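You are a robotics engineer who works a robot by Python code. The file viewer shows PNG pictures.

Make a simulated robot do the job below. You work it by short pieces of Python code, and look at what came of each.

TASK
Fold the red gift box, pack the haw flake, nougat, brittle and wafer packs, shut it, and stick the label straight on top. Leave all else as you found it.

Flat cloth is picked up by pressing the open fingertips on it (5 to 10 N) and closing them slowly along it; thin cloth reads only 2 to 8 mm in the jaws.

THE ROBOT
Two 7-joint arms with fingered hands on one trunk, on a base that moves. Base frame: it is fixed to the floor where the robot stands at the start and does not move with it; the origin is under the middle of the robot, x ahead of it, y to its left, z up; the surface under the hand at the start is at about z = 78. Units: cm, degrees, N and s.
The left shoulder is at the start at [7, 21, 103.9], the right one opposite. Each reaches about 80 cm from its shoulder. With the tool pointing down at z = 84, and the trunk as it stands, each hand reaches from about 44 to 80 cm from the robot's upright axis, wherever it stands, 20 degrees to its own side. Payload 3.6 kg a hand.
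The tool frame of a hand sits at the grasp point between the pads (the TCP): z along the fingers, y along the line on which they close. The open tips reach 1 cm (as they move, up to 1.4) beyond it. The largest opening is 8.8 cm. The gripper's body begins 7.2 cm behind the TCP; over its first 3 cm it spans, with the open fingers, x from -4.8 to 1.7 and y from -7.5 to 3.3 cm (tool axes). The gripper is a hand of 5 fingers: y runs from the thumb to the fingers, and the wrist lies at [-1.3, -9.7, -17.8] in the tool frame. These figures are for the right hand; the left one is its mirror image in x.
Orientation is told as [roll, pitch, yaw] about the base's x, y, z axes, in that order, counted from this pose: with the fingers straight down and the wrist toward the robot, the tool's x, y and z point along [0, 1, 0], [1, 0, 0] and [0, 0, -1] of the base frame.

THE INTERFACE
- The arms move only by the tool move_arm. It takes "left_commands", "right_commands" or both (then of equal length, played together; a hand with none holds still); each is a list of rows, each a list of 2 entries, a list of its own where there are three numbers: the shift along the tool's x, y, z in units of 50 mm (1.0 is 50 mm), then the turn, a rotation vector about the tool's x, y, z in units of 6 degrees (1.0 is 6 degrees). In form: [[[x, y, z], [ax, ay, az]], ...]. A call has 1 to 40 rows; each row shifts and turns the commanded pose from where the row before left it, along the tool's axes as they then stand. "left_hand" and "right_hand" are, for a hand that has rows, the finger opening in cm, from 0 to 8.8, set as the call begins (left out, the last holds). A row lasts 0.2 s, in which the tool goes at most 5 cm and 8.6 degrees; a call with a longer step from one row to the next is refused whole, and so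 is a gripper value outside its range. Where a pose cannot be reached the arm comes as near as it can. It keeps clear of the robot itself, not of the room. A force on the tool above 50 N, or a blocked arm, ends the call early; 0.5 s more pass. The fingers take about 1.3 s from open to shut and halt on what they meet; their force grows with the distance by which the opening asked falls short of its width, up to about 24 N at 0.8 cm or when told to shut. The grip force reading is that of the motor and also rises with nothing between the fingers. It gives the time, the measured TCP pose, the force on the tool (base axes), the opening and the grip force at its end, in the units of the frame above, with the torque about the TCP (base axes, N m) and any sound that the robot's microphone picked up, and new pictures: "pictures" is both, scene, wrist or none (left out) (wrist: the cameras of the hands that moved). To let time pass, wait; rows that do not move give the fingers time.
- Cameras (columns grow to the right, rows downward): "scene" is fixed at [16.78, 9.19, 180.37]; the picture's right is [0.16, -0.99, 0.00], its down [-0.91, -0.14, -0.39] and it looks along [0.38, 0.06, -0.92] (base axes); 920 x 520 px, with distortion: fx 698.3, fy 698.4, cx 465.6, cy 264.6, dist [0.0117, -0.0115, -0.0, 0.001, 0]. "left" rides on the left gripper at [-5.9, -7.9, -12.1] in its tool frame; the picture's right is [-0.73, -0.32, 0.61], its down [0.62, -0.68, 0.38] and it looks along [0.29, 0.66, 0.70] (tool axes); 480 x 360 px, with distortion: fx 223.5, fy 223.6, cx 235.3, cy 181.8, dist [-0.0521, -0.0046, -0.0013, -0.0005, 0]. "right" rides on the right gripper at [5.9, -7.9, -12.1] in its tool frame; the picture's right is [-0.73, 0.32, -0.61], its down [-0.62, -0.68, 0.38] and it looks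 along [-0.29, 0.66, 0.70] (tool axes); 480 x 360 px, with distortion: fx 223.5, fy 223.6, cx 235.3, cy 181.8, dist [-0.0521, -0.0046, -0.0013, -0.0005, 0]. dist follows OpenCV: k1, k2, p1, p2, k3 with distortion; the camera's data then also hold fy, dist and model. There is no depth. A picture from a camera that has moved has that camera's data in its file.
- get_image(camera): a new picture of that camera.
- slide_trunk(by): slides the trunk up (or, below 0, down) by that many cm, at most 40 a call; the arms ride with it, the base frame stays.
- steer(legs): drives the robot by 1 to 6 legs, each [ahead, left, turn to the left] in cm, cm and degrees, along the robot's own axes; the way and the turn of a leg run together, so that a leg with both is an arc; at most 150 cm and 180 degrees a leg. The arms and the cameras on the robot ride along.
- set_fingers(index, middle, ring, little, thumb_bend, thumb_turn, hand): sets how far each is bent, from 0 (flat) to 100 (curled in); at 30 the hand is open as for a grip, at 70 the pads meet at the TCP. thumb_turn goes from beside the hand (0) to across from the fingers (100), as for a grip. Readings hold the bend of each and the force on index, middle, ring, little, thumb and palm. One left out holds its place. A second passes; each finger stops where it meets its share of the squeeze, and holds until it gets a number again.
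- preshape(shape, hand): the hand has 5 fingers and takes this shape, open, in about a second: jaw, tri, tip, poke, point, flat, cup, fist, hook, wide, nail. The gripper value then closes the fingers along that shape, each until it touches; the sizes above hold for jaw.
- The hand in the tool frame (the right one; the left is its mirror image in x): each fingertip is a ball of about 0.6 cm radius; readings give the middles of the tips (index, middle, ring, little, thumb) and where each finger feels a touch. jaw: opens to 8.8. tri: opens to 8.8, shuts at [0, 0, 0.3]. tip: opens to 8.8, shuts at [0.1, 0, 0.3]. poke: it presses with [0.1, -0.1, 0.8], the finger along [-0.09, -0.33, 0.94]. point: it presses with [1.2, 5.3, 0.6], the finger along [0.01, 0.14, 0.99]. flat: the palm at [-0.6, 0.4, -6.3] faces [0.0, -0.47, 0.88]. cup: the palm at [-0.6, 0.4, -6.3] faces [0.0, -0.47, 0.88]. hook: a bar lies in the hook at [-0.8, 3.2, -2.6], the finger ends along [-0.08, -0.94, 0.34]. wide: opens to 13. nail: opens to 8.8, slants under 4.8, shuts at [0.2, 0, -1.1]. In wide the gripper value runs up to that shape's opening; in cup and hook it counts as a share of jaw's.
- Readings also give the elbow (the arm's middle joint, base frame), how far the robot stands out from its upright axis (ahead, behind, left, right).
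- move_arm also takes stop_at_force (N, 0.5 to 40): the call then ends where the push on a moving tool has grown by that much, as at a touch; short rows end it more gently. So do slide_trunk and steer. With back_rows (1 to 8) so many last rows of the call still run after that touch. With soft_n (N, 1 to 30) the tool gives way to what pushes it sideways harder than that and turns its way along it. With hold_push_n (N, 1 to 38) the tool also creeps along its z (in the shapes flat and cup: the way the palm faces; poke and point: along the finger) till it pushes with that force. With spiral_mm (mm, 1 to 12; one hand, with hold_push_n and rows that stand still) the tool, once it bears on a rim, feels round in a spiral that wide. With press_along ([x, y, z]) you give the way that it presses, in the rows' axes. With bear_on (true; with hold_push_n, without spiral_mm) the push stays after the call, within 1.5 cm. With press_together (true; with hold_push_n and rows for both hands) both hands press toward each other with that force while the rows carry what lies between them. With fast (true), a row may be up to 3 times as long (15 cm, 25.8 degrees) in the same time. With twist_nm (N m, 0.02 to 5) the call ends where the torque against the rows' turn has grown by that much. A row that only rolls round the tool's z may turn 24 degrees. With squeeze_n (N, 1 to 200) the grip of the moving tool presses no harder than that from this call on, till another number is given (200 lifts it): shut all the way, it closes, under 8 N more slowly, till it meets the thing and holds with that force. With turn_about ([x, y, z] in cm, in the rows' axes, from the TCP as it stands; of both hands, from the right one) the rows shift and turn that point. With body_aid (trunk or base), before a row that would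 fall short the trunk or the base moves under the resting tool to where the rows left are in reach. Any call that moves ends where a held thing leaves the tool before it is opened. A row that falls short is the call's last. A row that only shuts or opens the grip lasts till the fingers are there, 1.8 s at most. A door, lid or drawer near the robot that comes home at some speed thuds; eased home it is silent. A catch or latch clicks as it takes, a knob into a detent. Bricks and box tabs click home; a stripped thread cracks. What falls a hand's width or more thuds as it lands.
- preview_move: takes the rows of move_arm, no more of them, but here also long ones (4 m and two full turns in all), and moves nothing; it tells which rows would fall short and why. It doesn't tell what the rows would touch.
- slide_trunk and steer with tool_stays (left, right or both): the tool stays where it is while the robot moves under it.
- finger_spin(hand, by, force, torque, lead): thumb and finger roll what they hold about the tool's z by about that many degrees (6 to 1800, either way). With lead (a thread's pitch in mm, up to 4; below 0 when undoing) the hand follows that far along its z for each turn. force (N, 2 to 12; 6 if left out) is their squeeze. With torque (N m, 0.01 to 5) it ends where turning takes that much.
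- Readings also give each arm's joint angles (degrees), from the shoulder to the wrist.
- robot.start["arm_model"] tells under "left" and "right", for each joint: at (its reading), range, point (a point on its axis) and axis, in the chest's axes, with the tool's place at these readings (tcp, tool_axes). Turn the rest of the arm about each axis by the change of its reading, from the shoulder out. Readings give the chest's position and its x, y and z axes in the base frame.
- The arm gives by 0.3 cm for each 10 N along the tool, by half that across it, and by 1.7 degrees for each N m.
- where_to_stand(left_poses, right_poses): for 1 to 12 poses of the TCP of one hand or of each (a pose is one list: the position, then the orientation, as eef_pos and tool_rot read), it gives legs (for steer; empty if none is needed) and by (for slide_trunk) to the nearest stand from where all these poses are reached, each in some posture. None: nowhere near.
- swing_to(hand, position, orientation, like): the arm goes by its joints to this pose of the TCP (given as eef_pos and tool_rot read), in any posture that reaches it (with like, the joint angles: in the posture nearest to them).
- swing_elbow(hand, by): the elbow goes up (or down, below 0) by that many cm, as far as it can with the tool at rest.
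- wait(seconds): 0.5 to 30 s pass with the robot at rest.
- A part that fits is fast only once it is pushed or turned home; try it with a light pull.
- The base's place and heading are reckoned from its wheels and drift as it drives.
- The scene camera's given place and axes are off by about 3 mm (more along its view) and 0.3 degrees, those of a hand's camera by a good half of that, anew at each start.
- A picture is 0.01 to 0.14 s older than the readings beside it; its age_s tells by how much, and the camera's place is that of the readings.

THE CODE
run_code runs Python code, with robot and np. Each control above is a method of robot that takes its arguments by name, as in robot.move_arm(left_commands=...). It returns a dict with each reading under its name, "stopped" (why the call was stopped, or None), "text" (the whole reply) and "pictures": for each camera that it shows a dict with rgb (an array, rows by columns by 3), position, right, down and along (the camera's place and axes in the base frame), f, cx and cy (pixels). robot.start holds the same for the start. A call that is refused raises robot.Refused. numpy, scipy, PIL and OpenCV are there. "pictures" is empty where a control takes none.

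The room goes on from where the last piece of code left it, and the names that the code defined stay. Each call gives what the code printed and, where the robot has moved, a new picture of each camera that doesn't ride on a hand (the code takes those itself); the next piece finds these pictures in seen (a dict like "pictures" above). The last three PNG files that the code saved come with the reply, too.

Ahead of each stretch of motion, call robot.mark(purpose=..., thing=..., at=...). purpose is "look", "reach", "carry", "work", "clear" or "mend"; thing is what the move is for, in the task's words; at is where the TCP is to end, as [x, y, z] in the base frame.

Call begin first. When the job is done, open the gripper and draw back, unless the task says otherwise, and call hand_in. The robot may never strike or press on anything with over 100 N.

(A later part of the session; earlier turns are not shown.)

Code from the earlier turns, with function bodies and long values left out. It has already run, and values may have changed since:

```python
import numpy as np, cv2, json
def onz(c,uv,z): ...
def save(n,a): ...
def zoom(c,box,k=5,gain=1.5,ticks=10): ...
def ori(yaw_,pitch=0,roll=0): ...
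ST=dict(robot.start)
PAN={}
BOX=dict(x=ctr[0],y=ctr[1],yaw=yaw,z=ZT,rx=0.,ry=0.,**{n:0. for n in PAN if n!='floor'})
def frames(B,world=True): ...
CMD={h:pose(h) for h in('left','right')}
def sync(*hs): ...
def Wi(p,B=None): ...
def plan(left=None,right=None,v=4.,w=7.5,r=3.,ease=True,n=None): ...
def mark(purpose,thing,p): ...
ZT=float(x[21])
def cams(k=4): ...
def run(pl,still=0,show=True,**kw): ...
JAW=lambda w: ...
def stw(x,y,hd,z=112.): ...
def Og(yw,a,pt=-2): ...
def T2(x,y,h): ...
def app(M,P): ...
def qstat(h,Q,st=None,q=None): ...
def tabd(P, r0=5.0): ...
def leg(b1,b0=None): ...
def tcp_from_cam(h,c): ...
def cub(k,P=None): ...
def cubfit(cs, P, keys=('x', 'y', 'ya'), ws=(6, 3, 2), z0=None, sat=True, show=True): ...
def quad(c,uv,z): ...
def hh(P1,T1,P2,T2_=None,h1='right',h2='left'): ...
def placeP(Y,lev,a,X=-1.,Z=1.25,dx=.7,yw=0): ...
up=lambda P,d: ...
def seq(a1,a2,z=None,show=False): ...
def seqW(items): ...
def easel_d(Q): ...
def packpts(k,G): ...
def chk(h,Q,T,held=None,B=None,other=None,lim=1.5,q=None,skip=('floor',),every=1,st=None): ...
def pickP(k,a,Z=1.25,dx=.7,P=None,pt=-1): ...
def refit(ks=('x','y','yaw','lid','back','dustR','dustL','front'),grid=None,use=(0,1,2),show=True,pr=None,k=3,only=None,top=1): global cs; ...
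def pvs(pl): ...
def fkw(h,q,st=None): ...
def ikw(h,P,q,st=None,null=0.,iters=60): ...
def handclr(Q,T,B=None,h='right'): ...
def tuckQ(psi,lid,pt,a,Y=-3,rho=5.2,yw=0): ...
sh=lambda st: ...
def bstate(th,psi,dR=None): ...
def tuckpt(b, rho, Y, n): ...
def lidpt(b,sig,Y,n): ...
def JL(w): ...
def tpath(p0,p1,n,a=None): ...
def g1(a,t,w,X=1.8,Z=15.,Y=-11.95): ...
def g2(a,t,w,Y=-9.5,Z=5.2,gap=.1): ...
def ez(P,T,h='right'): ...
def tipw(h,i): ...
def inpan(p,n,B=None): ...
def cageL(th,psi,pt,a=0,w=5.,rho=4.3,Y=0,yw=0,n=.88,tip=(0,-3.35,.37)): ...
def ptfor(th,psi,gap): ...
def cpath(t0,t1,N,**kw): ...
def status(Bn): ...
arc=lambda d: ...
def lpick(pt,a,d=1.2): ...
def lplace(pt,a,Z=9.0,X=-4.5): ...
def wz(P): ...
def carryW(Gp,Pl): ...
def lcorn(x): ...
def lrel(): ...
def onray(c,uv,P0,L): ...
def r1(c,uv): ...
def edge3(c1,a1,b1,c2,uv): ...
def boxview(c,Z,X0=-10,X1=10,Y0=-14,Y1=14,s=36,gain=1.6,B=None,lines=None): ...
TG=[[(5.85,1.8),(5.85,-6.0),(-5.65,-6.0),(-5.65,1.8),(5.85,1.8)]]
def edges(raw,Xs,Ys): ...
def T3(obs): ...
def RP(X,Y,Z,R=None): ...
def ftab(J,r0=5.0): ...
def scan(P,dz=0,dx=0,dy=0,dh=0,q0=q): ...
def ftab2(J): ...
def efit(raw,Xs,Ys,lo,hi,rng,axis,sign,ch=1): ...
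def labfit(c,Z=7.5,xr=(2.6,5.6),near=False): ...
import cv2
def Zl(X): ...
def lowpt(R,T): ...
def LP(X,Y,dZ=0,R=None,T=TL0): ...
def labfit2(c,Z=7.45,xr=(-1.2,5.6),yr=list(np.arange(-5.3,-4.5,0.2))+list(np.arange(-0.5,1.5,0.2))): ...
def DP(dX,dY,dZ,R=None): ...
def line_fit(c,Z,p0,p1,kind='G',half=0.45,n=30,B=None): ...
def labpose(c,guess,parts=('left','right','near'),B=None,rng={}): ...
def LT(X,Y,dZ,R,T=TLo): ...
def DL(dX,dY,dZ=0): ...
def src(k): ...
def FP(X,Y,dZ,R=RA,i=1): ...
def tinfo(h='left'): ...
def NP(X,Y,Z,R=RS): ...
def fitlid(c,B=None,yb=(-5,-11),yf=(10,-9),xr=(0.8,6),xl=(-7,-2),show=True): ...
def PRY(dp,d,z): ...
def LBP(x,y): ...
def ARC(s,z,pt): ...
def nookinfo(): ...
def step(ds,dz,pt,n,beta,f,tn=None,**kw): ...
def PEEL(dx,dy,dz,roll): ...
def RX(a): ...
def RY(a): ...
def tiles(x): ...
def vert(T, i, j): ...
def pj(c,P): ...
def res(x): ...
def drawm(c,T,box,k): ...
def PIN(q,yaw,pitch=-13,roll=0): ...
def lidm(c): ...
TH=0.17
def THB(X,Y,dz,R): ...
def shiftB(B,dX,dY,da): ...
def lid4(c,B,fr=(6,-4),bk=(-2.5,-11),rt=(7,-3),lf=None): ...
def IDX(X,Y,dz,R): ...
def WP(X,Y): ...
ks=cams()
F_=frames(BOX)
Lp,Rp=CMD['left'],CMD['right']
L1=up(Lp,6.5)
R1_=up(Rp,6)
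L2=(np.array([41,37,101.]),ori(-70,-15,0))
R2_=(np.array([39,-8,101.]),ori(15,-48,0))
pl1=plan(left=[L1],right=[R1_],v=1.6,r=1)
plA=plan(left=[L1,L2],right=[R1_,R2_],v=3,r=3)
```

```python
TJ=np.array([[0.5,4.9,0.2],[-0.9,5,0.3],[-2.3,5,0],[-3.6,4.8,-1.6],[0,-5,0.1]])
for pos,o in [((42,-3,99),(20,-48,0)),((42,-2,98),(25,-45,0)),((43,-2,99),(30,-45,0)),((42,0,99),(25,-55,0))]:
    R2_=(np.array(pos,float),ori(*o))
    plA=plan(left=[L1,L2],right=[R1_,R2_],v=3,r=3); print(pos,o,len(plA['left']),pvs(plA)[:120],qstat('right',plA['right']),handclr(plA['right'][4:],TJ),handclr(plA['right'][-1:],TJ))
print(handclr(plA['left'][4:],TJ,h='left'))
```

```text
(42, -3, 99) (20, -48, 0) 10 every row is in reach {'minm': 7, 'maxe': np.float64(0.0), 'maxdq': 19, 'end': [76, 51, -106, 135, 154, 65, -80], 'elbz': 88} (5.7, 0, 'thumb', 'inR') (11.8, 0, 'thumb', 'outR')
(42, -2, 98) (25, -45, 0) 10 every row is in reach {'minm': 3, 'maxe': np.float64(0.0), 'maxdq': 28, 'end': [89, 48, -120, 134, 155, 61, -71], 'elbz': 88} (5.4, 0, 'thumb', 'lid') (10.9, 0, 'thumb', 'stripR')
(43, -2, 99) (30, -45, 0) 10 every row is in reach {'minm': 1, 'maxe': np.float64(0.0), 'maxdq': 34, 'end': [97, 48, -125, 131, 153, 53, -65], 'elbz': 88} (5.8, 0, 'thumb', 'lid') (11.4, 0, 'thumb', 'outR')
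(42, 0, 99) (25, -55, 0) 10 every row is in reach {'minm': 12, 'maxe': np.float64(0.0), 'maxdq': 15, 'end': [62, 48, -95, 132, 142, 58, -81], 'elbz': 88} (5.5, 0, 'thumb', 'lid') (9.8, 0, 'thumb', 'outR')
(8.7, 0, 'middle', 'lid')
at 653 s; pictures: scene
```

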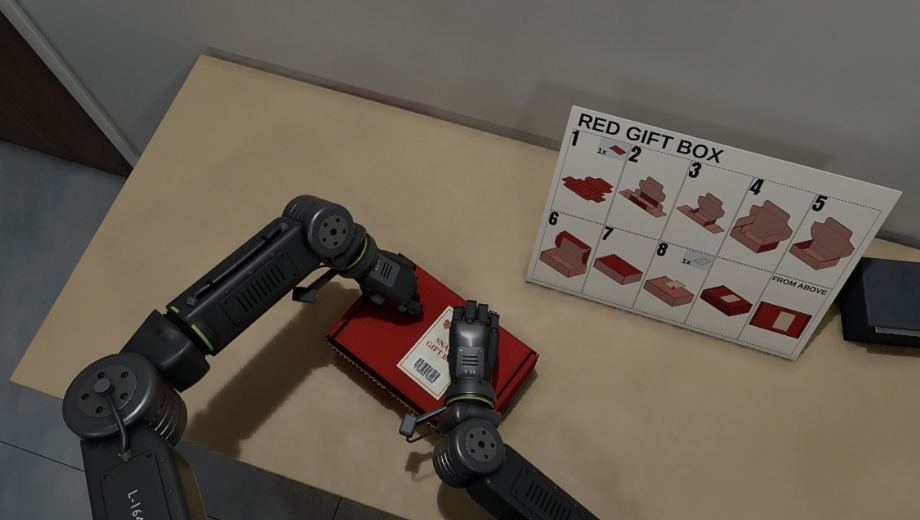

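```python
R2_=(np.array([42,-3,101.]),ori(22,-57,0))
plA=plan(left=[L1,L2],right=[R1_,R2_],v=3,r=3); print(pvs(plA)[:120],qstat('right',plA['right']),handclr(plA['right'][4:],TJ),handclr(plA['right'][-1:],TJ))
assert 'every row' in pvs(plA)
mark('clear','red gift box',R1_[0])
r=run(plan(left=[L1],right=[R1_],v=1.6,r=1))
pl=plan(left=[L2],right=[R2_],v=3,r=3); print(pvs(pl)[:200])
mark('clear','red gift box',R2_[0])
r=run(pl,left_hand=8.8,right_hand=8.8)
ks=cams()
print(lid4(ks[0],BOX,fr=(10,-10),bk=(10,-10),rt=(7,-7),lf=(7,-7)))
print(labpose(ks[0],(0.11,-1.88,-1.4),('left','right','near','far')))
save('a.png',boxview(ks[0],7.35,X0=-12,X1=11,gain=1.2,lines=TG)[0])
save('b.png',zoom(ks[1],(0,0,480,360),2,1.3,0))
save('c.png',zoom(ks[2],(0,0,480,360),2,1.3,0))
```

```text
every row is in reach {'minm': 9, 'maxe': np.float64(0.0), 'maxdq': 13, 'end': [62, 53, -93, 135, 142, 59, -81], 'elbz': 88} (5.9, 0, 'thumb', 'lid') (12.8, 0, 'thumb', 'stripR')
t 655.7 stopped: None ["left joints allow a turn about the tool's z of: [30.0, -180.0]", "right joints allow a turn about the tool's z of: [10.0, -20.0]", 'stops so far: 1, the hardest at 52 N']
left box [ 1.11  8.63 12.78] rpy [ -0.1   5.1 -70.1] err [ 0.03  0.05 -0.88] 0.6 F [0.3, 0.0, 0.4] w 2.17 ff [0.0, 0.0, 0.0, 0.0, 0.0, 0.0] q [78, 49, -85, 81, 113, -72, -71]
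right box [ 5.07 -1.51 15.08] rpy [ -0.3 -40.   35.7] err [ 0.29  0.16 -0.31] 0.2 F [1.0, 0.0, 0.2] w 1.53 ff [0.0, 0.0, 0.0, 0.0, 0.0, 0.1] q [27, 0, -59, 103, 142, 69, -125]
every row is in reach
t 658.8 stopped: None ["left joints allow a turn about the tool's z of: [30.0, -110.0]", "right joints allow a turn about the tool's z of: [70.0, -280.0]", 'stops so far: 1, the hardest at 52 N']
left box [-11.48  15.83  22.12] rpy [  0.3 -14.1 -40.8] err [-0.05 -0.11 -0.68] 0.9 F [0.6, -0.3, 0.0] w 7.68 ff [0.1, 0.0, 0.0, 0.0, 0.0, 0.0] q [73, 87, -75, 101, 134, -60, -66]
right box [  9.1  -18.28  22.5 ] rpy [ -0.1 -56.8  51.4] err [ 0.22  0.07 -0.3 ] 0.2 F [-0.3, -0.3, -0.2] w 8.17 ff [0.0, 0.0, 0.1, 0.1, 0.1, 0.1] q [18, 42, -46, 135, 152, 41, -116]
[([-7.86, -0.15], 0.29, 0.008), ([8.02, -0.27], 0.26, 0.011), ([-0.14, -11.54], 0.19, 0.01), ([0.24, 11.54], 0.23, 0.007)]
{'left': ([0.14, 3.78], -1.56, 0.008), 'right': ([-0.16, -3.84], -1.54, 0.008), 'near': ([-5.65, 0.0], -1.56, 0.009), 'far': ([5.76, 0.0], -1.55, 0.007)}
at 661 s; pictures: scene, a.png, b.png, c.png
```

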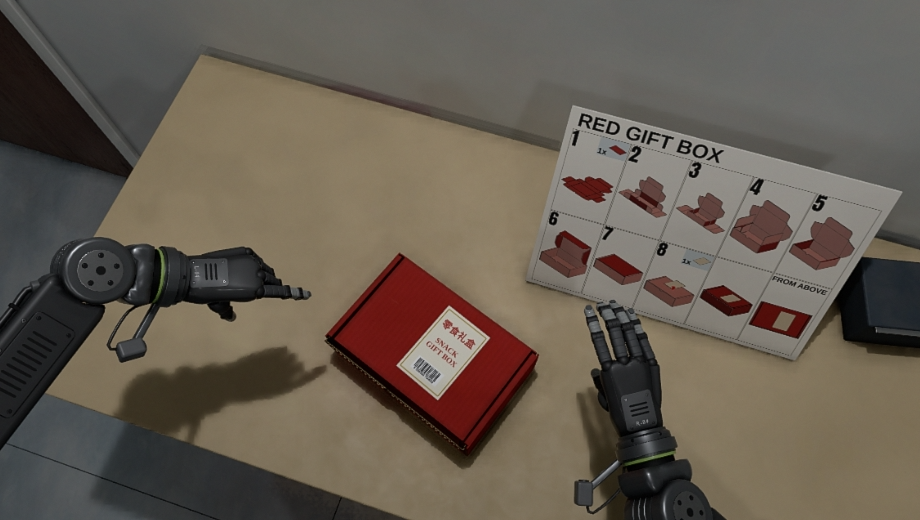

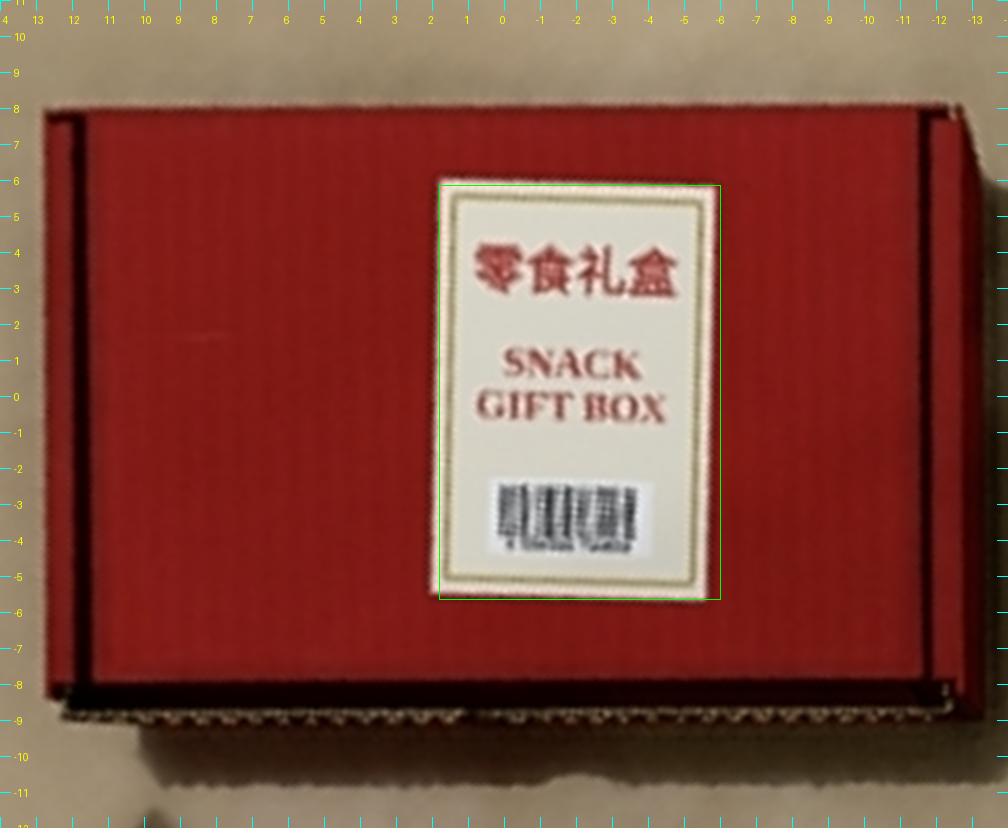

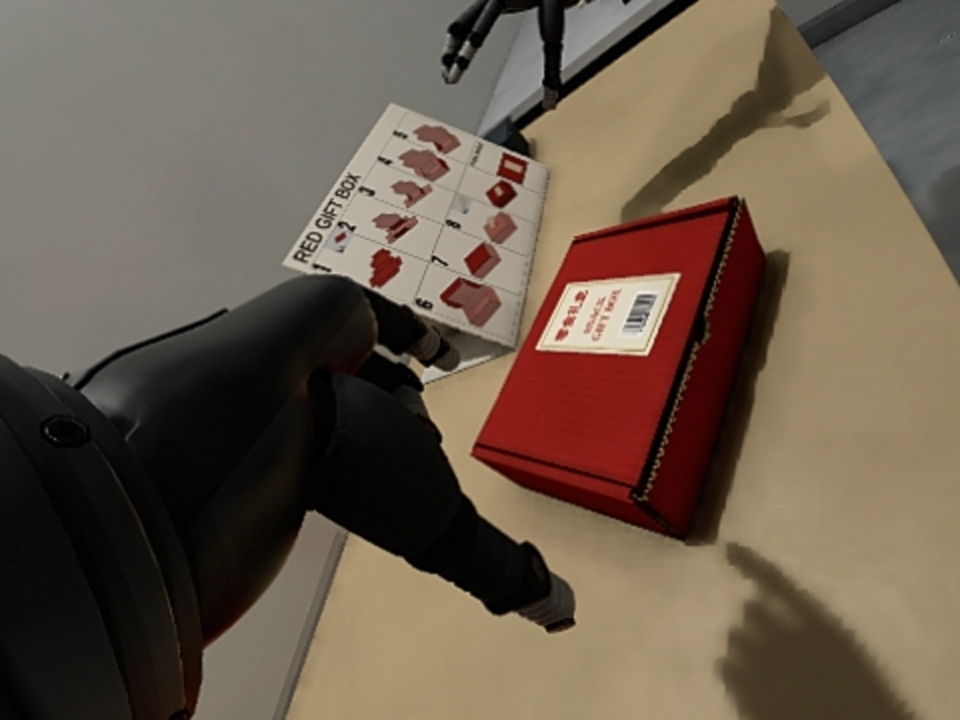

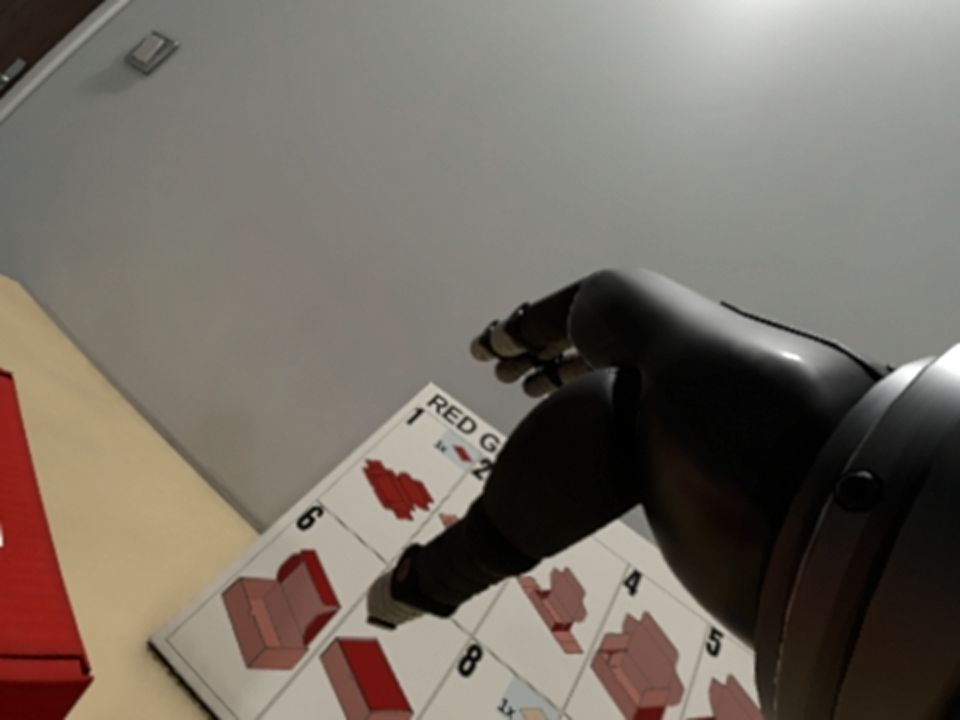

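```python
c0=robot.start['pictures'].get('scene') if 'pictures' in robot.start else None
c1=cams()[0]
a0=np.asarray(c0['rgb']); a1=np.asarray(c1['rgb']).astype(np.uint8)
save('a.png',np.vstack([a0,a1]))
for nm,(x0,y0,x1,y1) in {'easel':(570,110,880,290),'dispenser':(850,255,920,350)}.items():
    g0=a0[y0:y1,x0:x1].mean(2).astype(np.float32); g1=a1[y0:y1,x0:x1].mean(2).astype(np.float32); print(nm,cv2.phaseCorrelate(g0,g1))
save('b.png',zoom(c1,(735,285,825,355),10,1.5,10))
save('c.png',zoom(cams()[1],(225,90,400,280),5,1.4,0))
```

```text
easel ((0.013089700532674442, 0.0018500093270716889), 0.9885062965419558)
dispenser ((0.4125124754584135, -0.06711142995609976), 0.4355800069040722)
at 667 s; pictures: a.png, b.png, c.png
```

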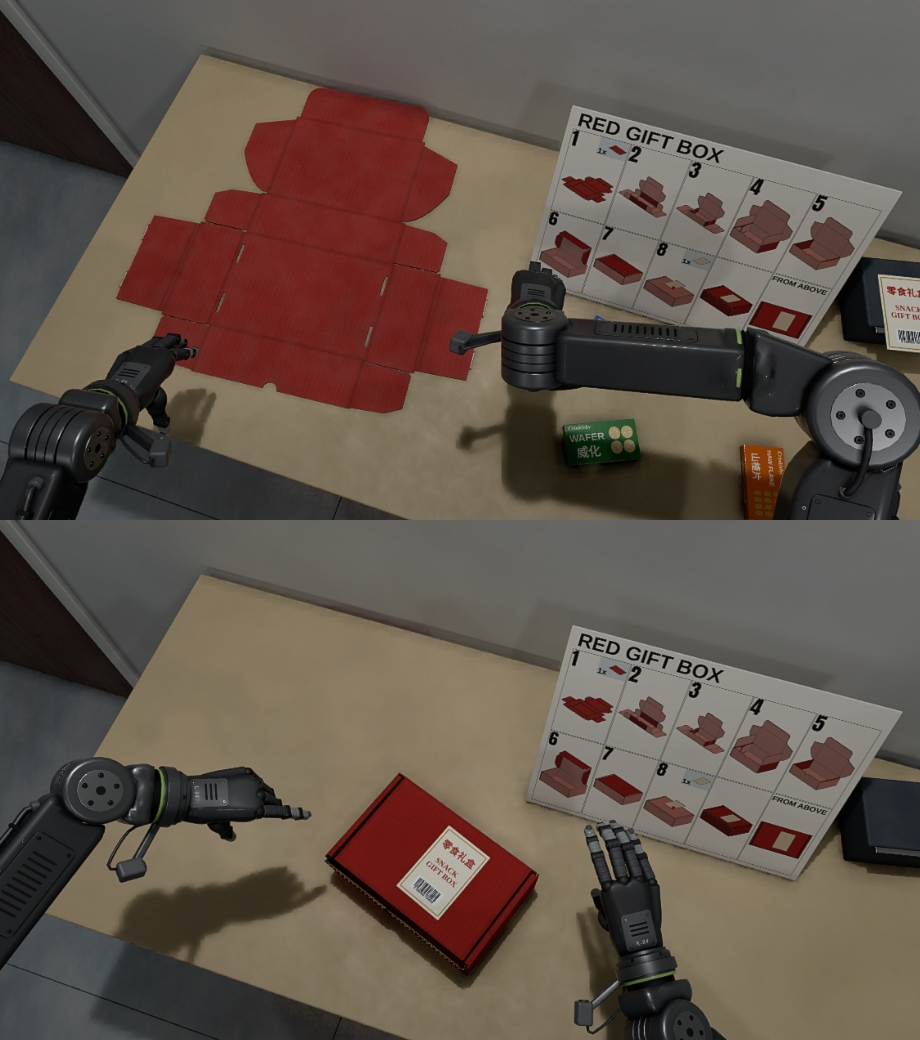

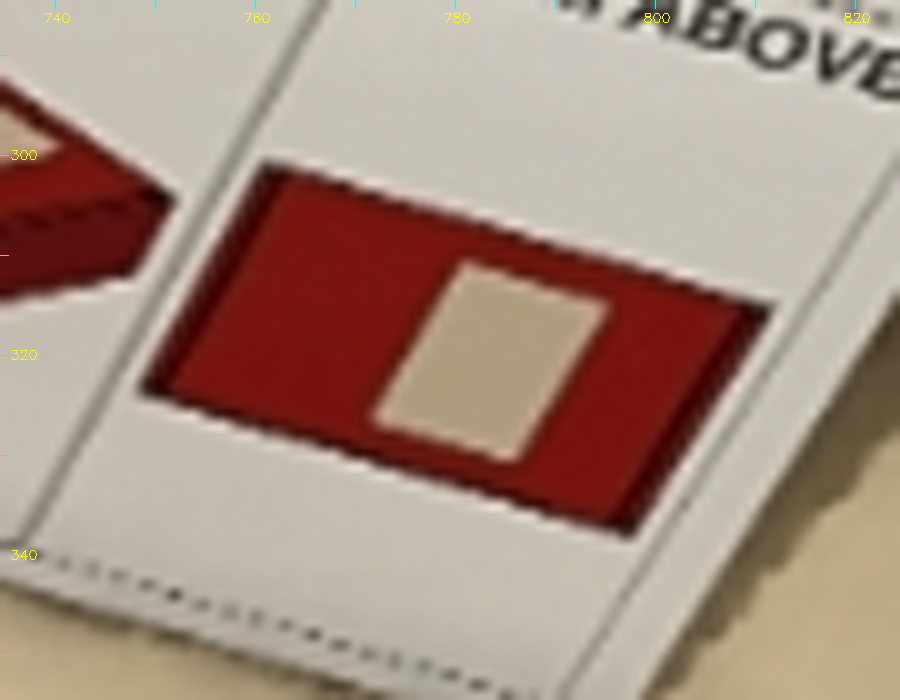

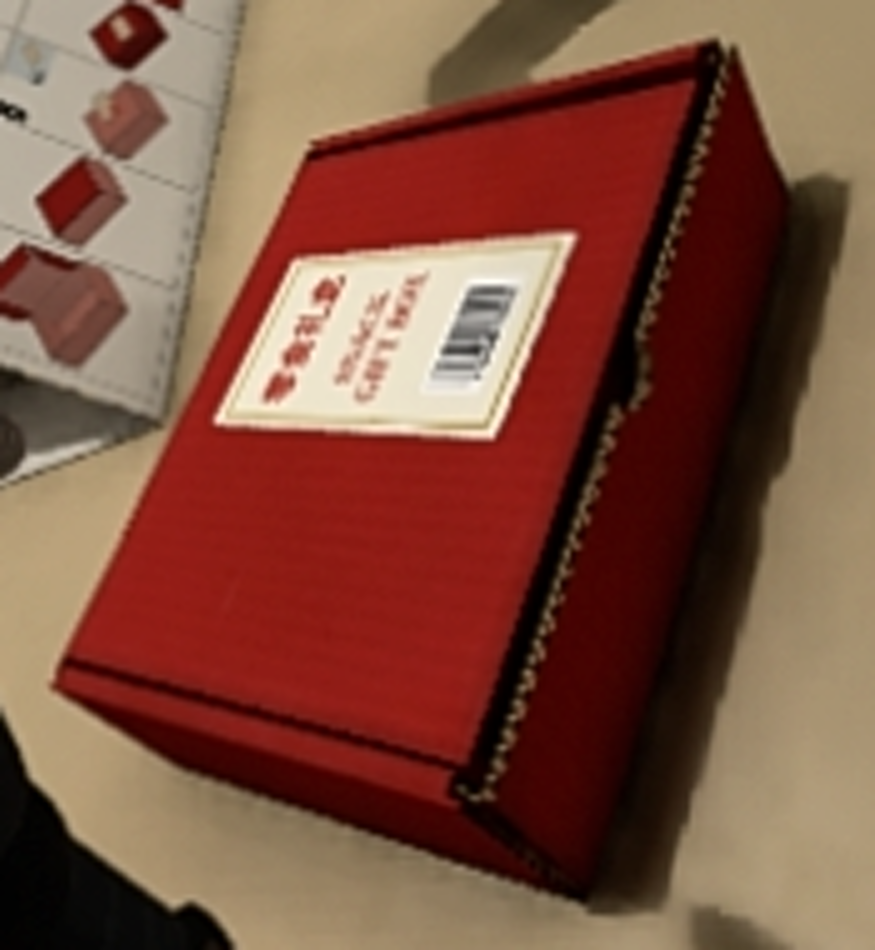

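Request:
hand_in()

```text
Handed in.
```

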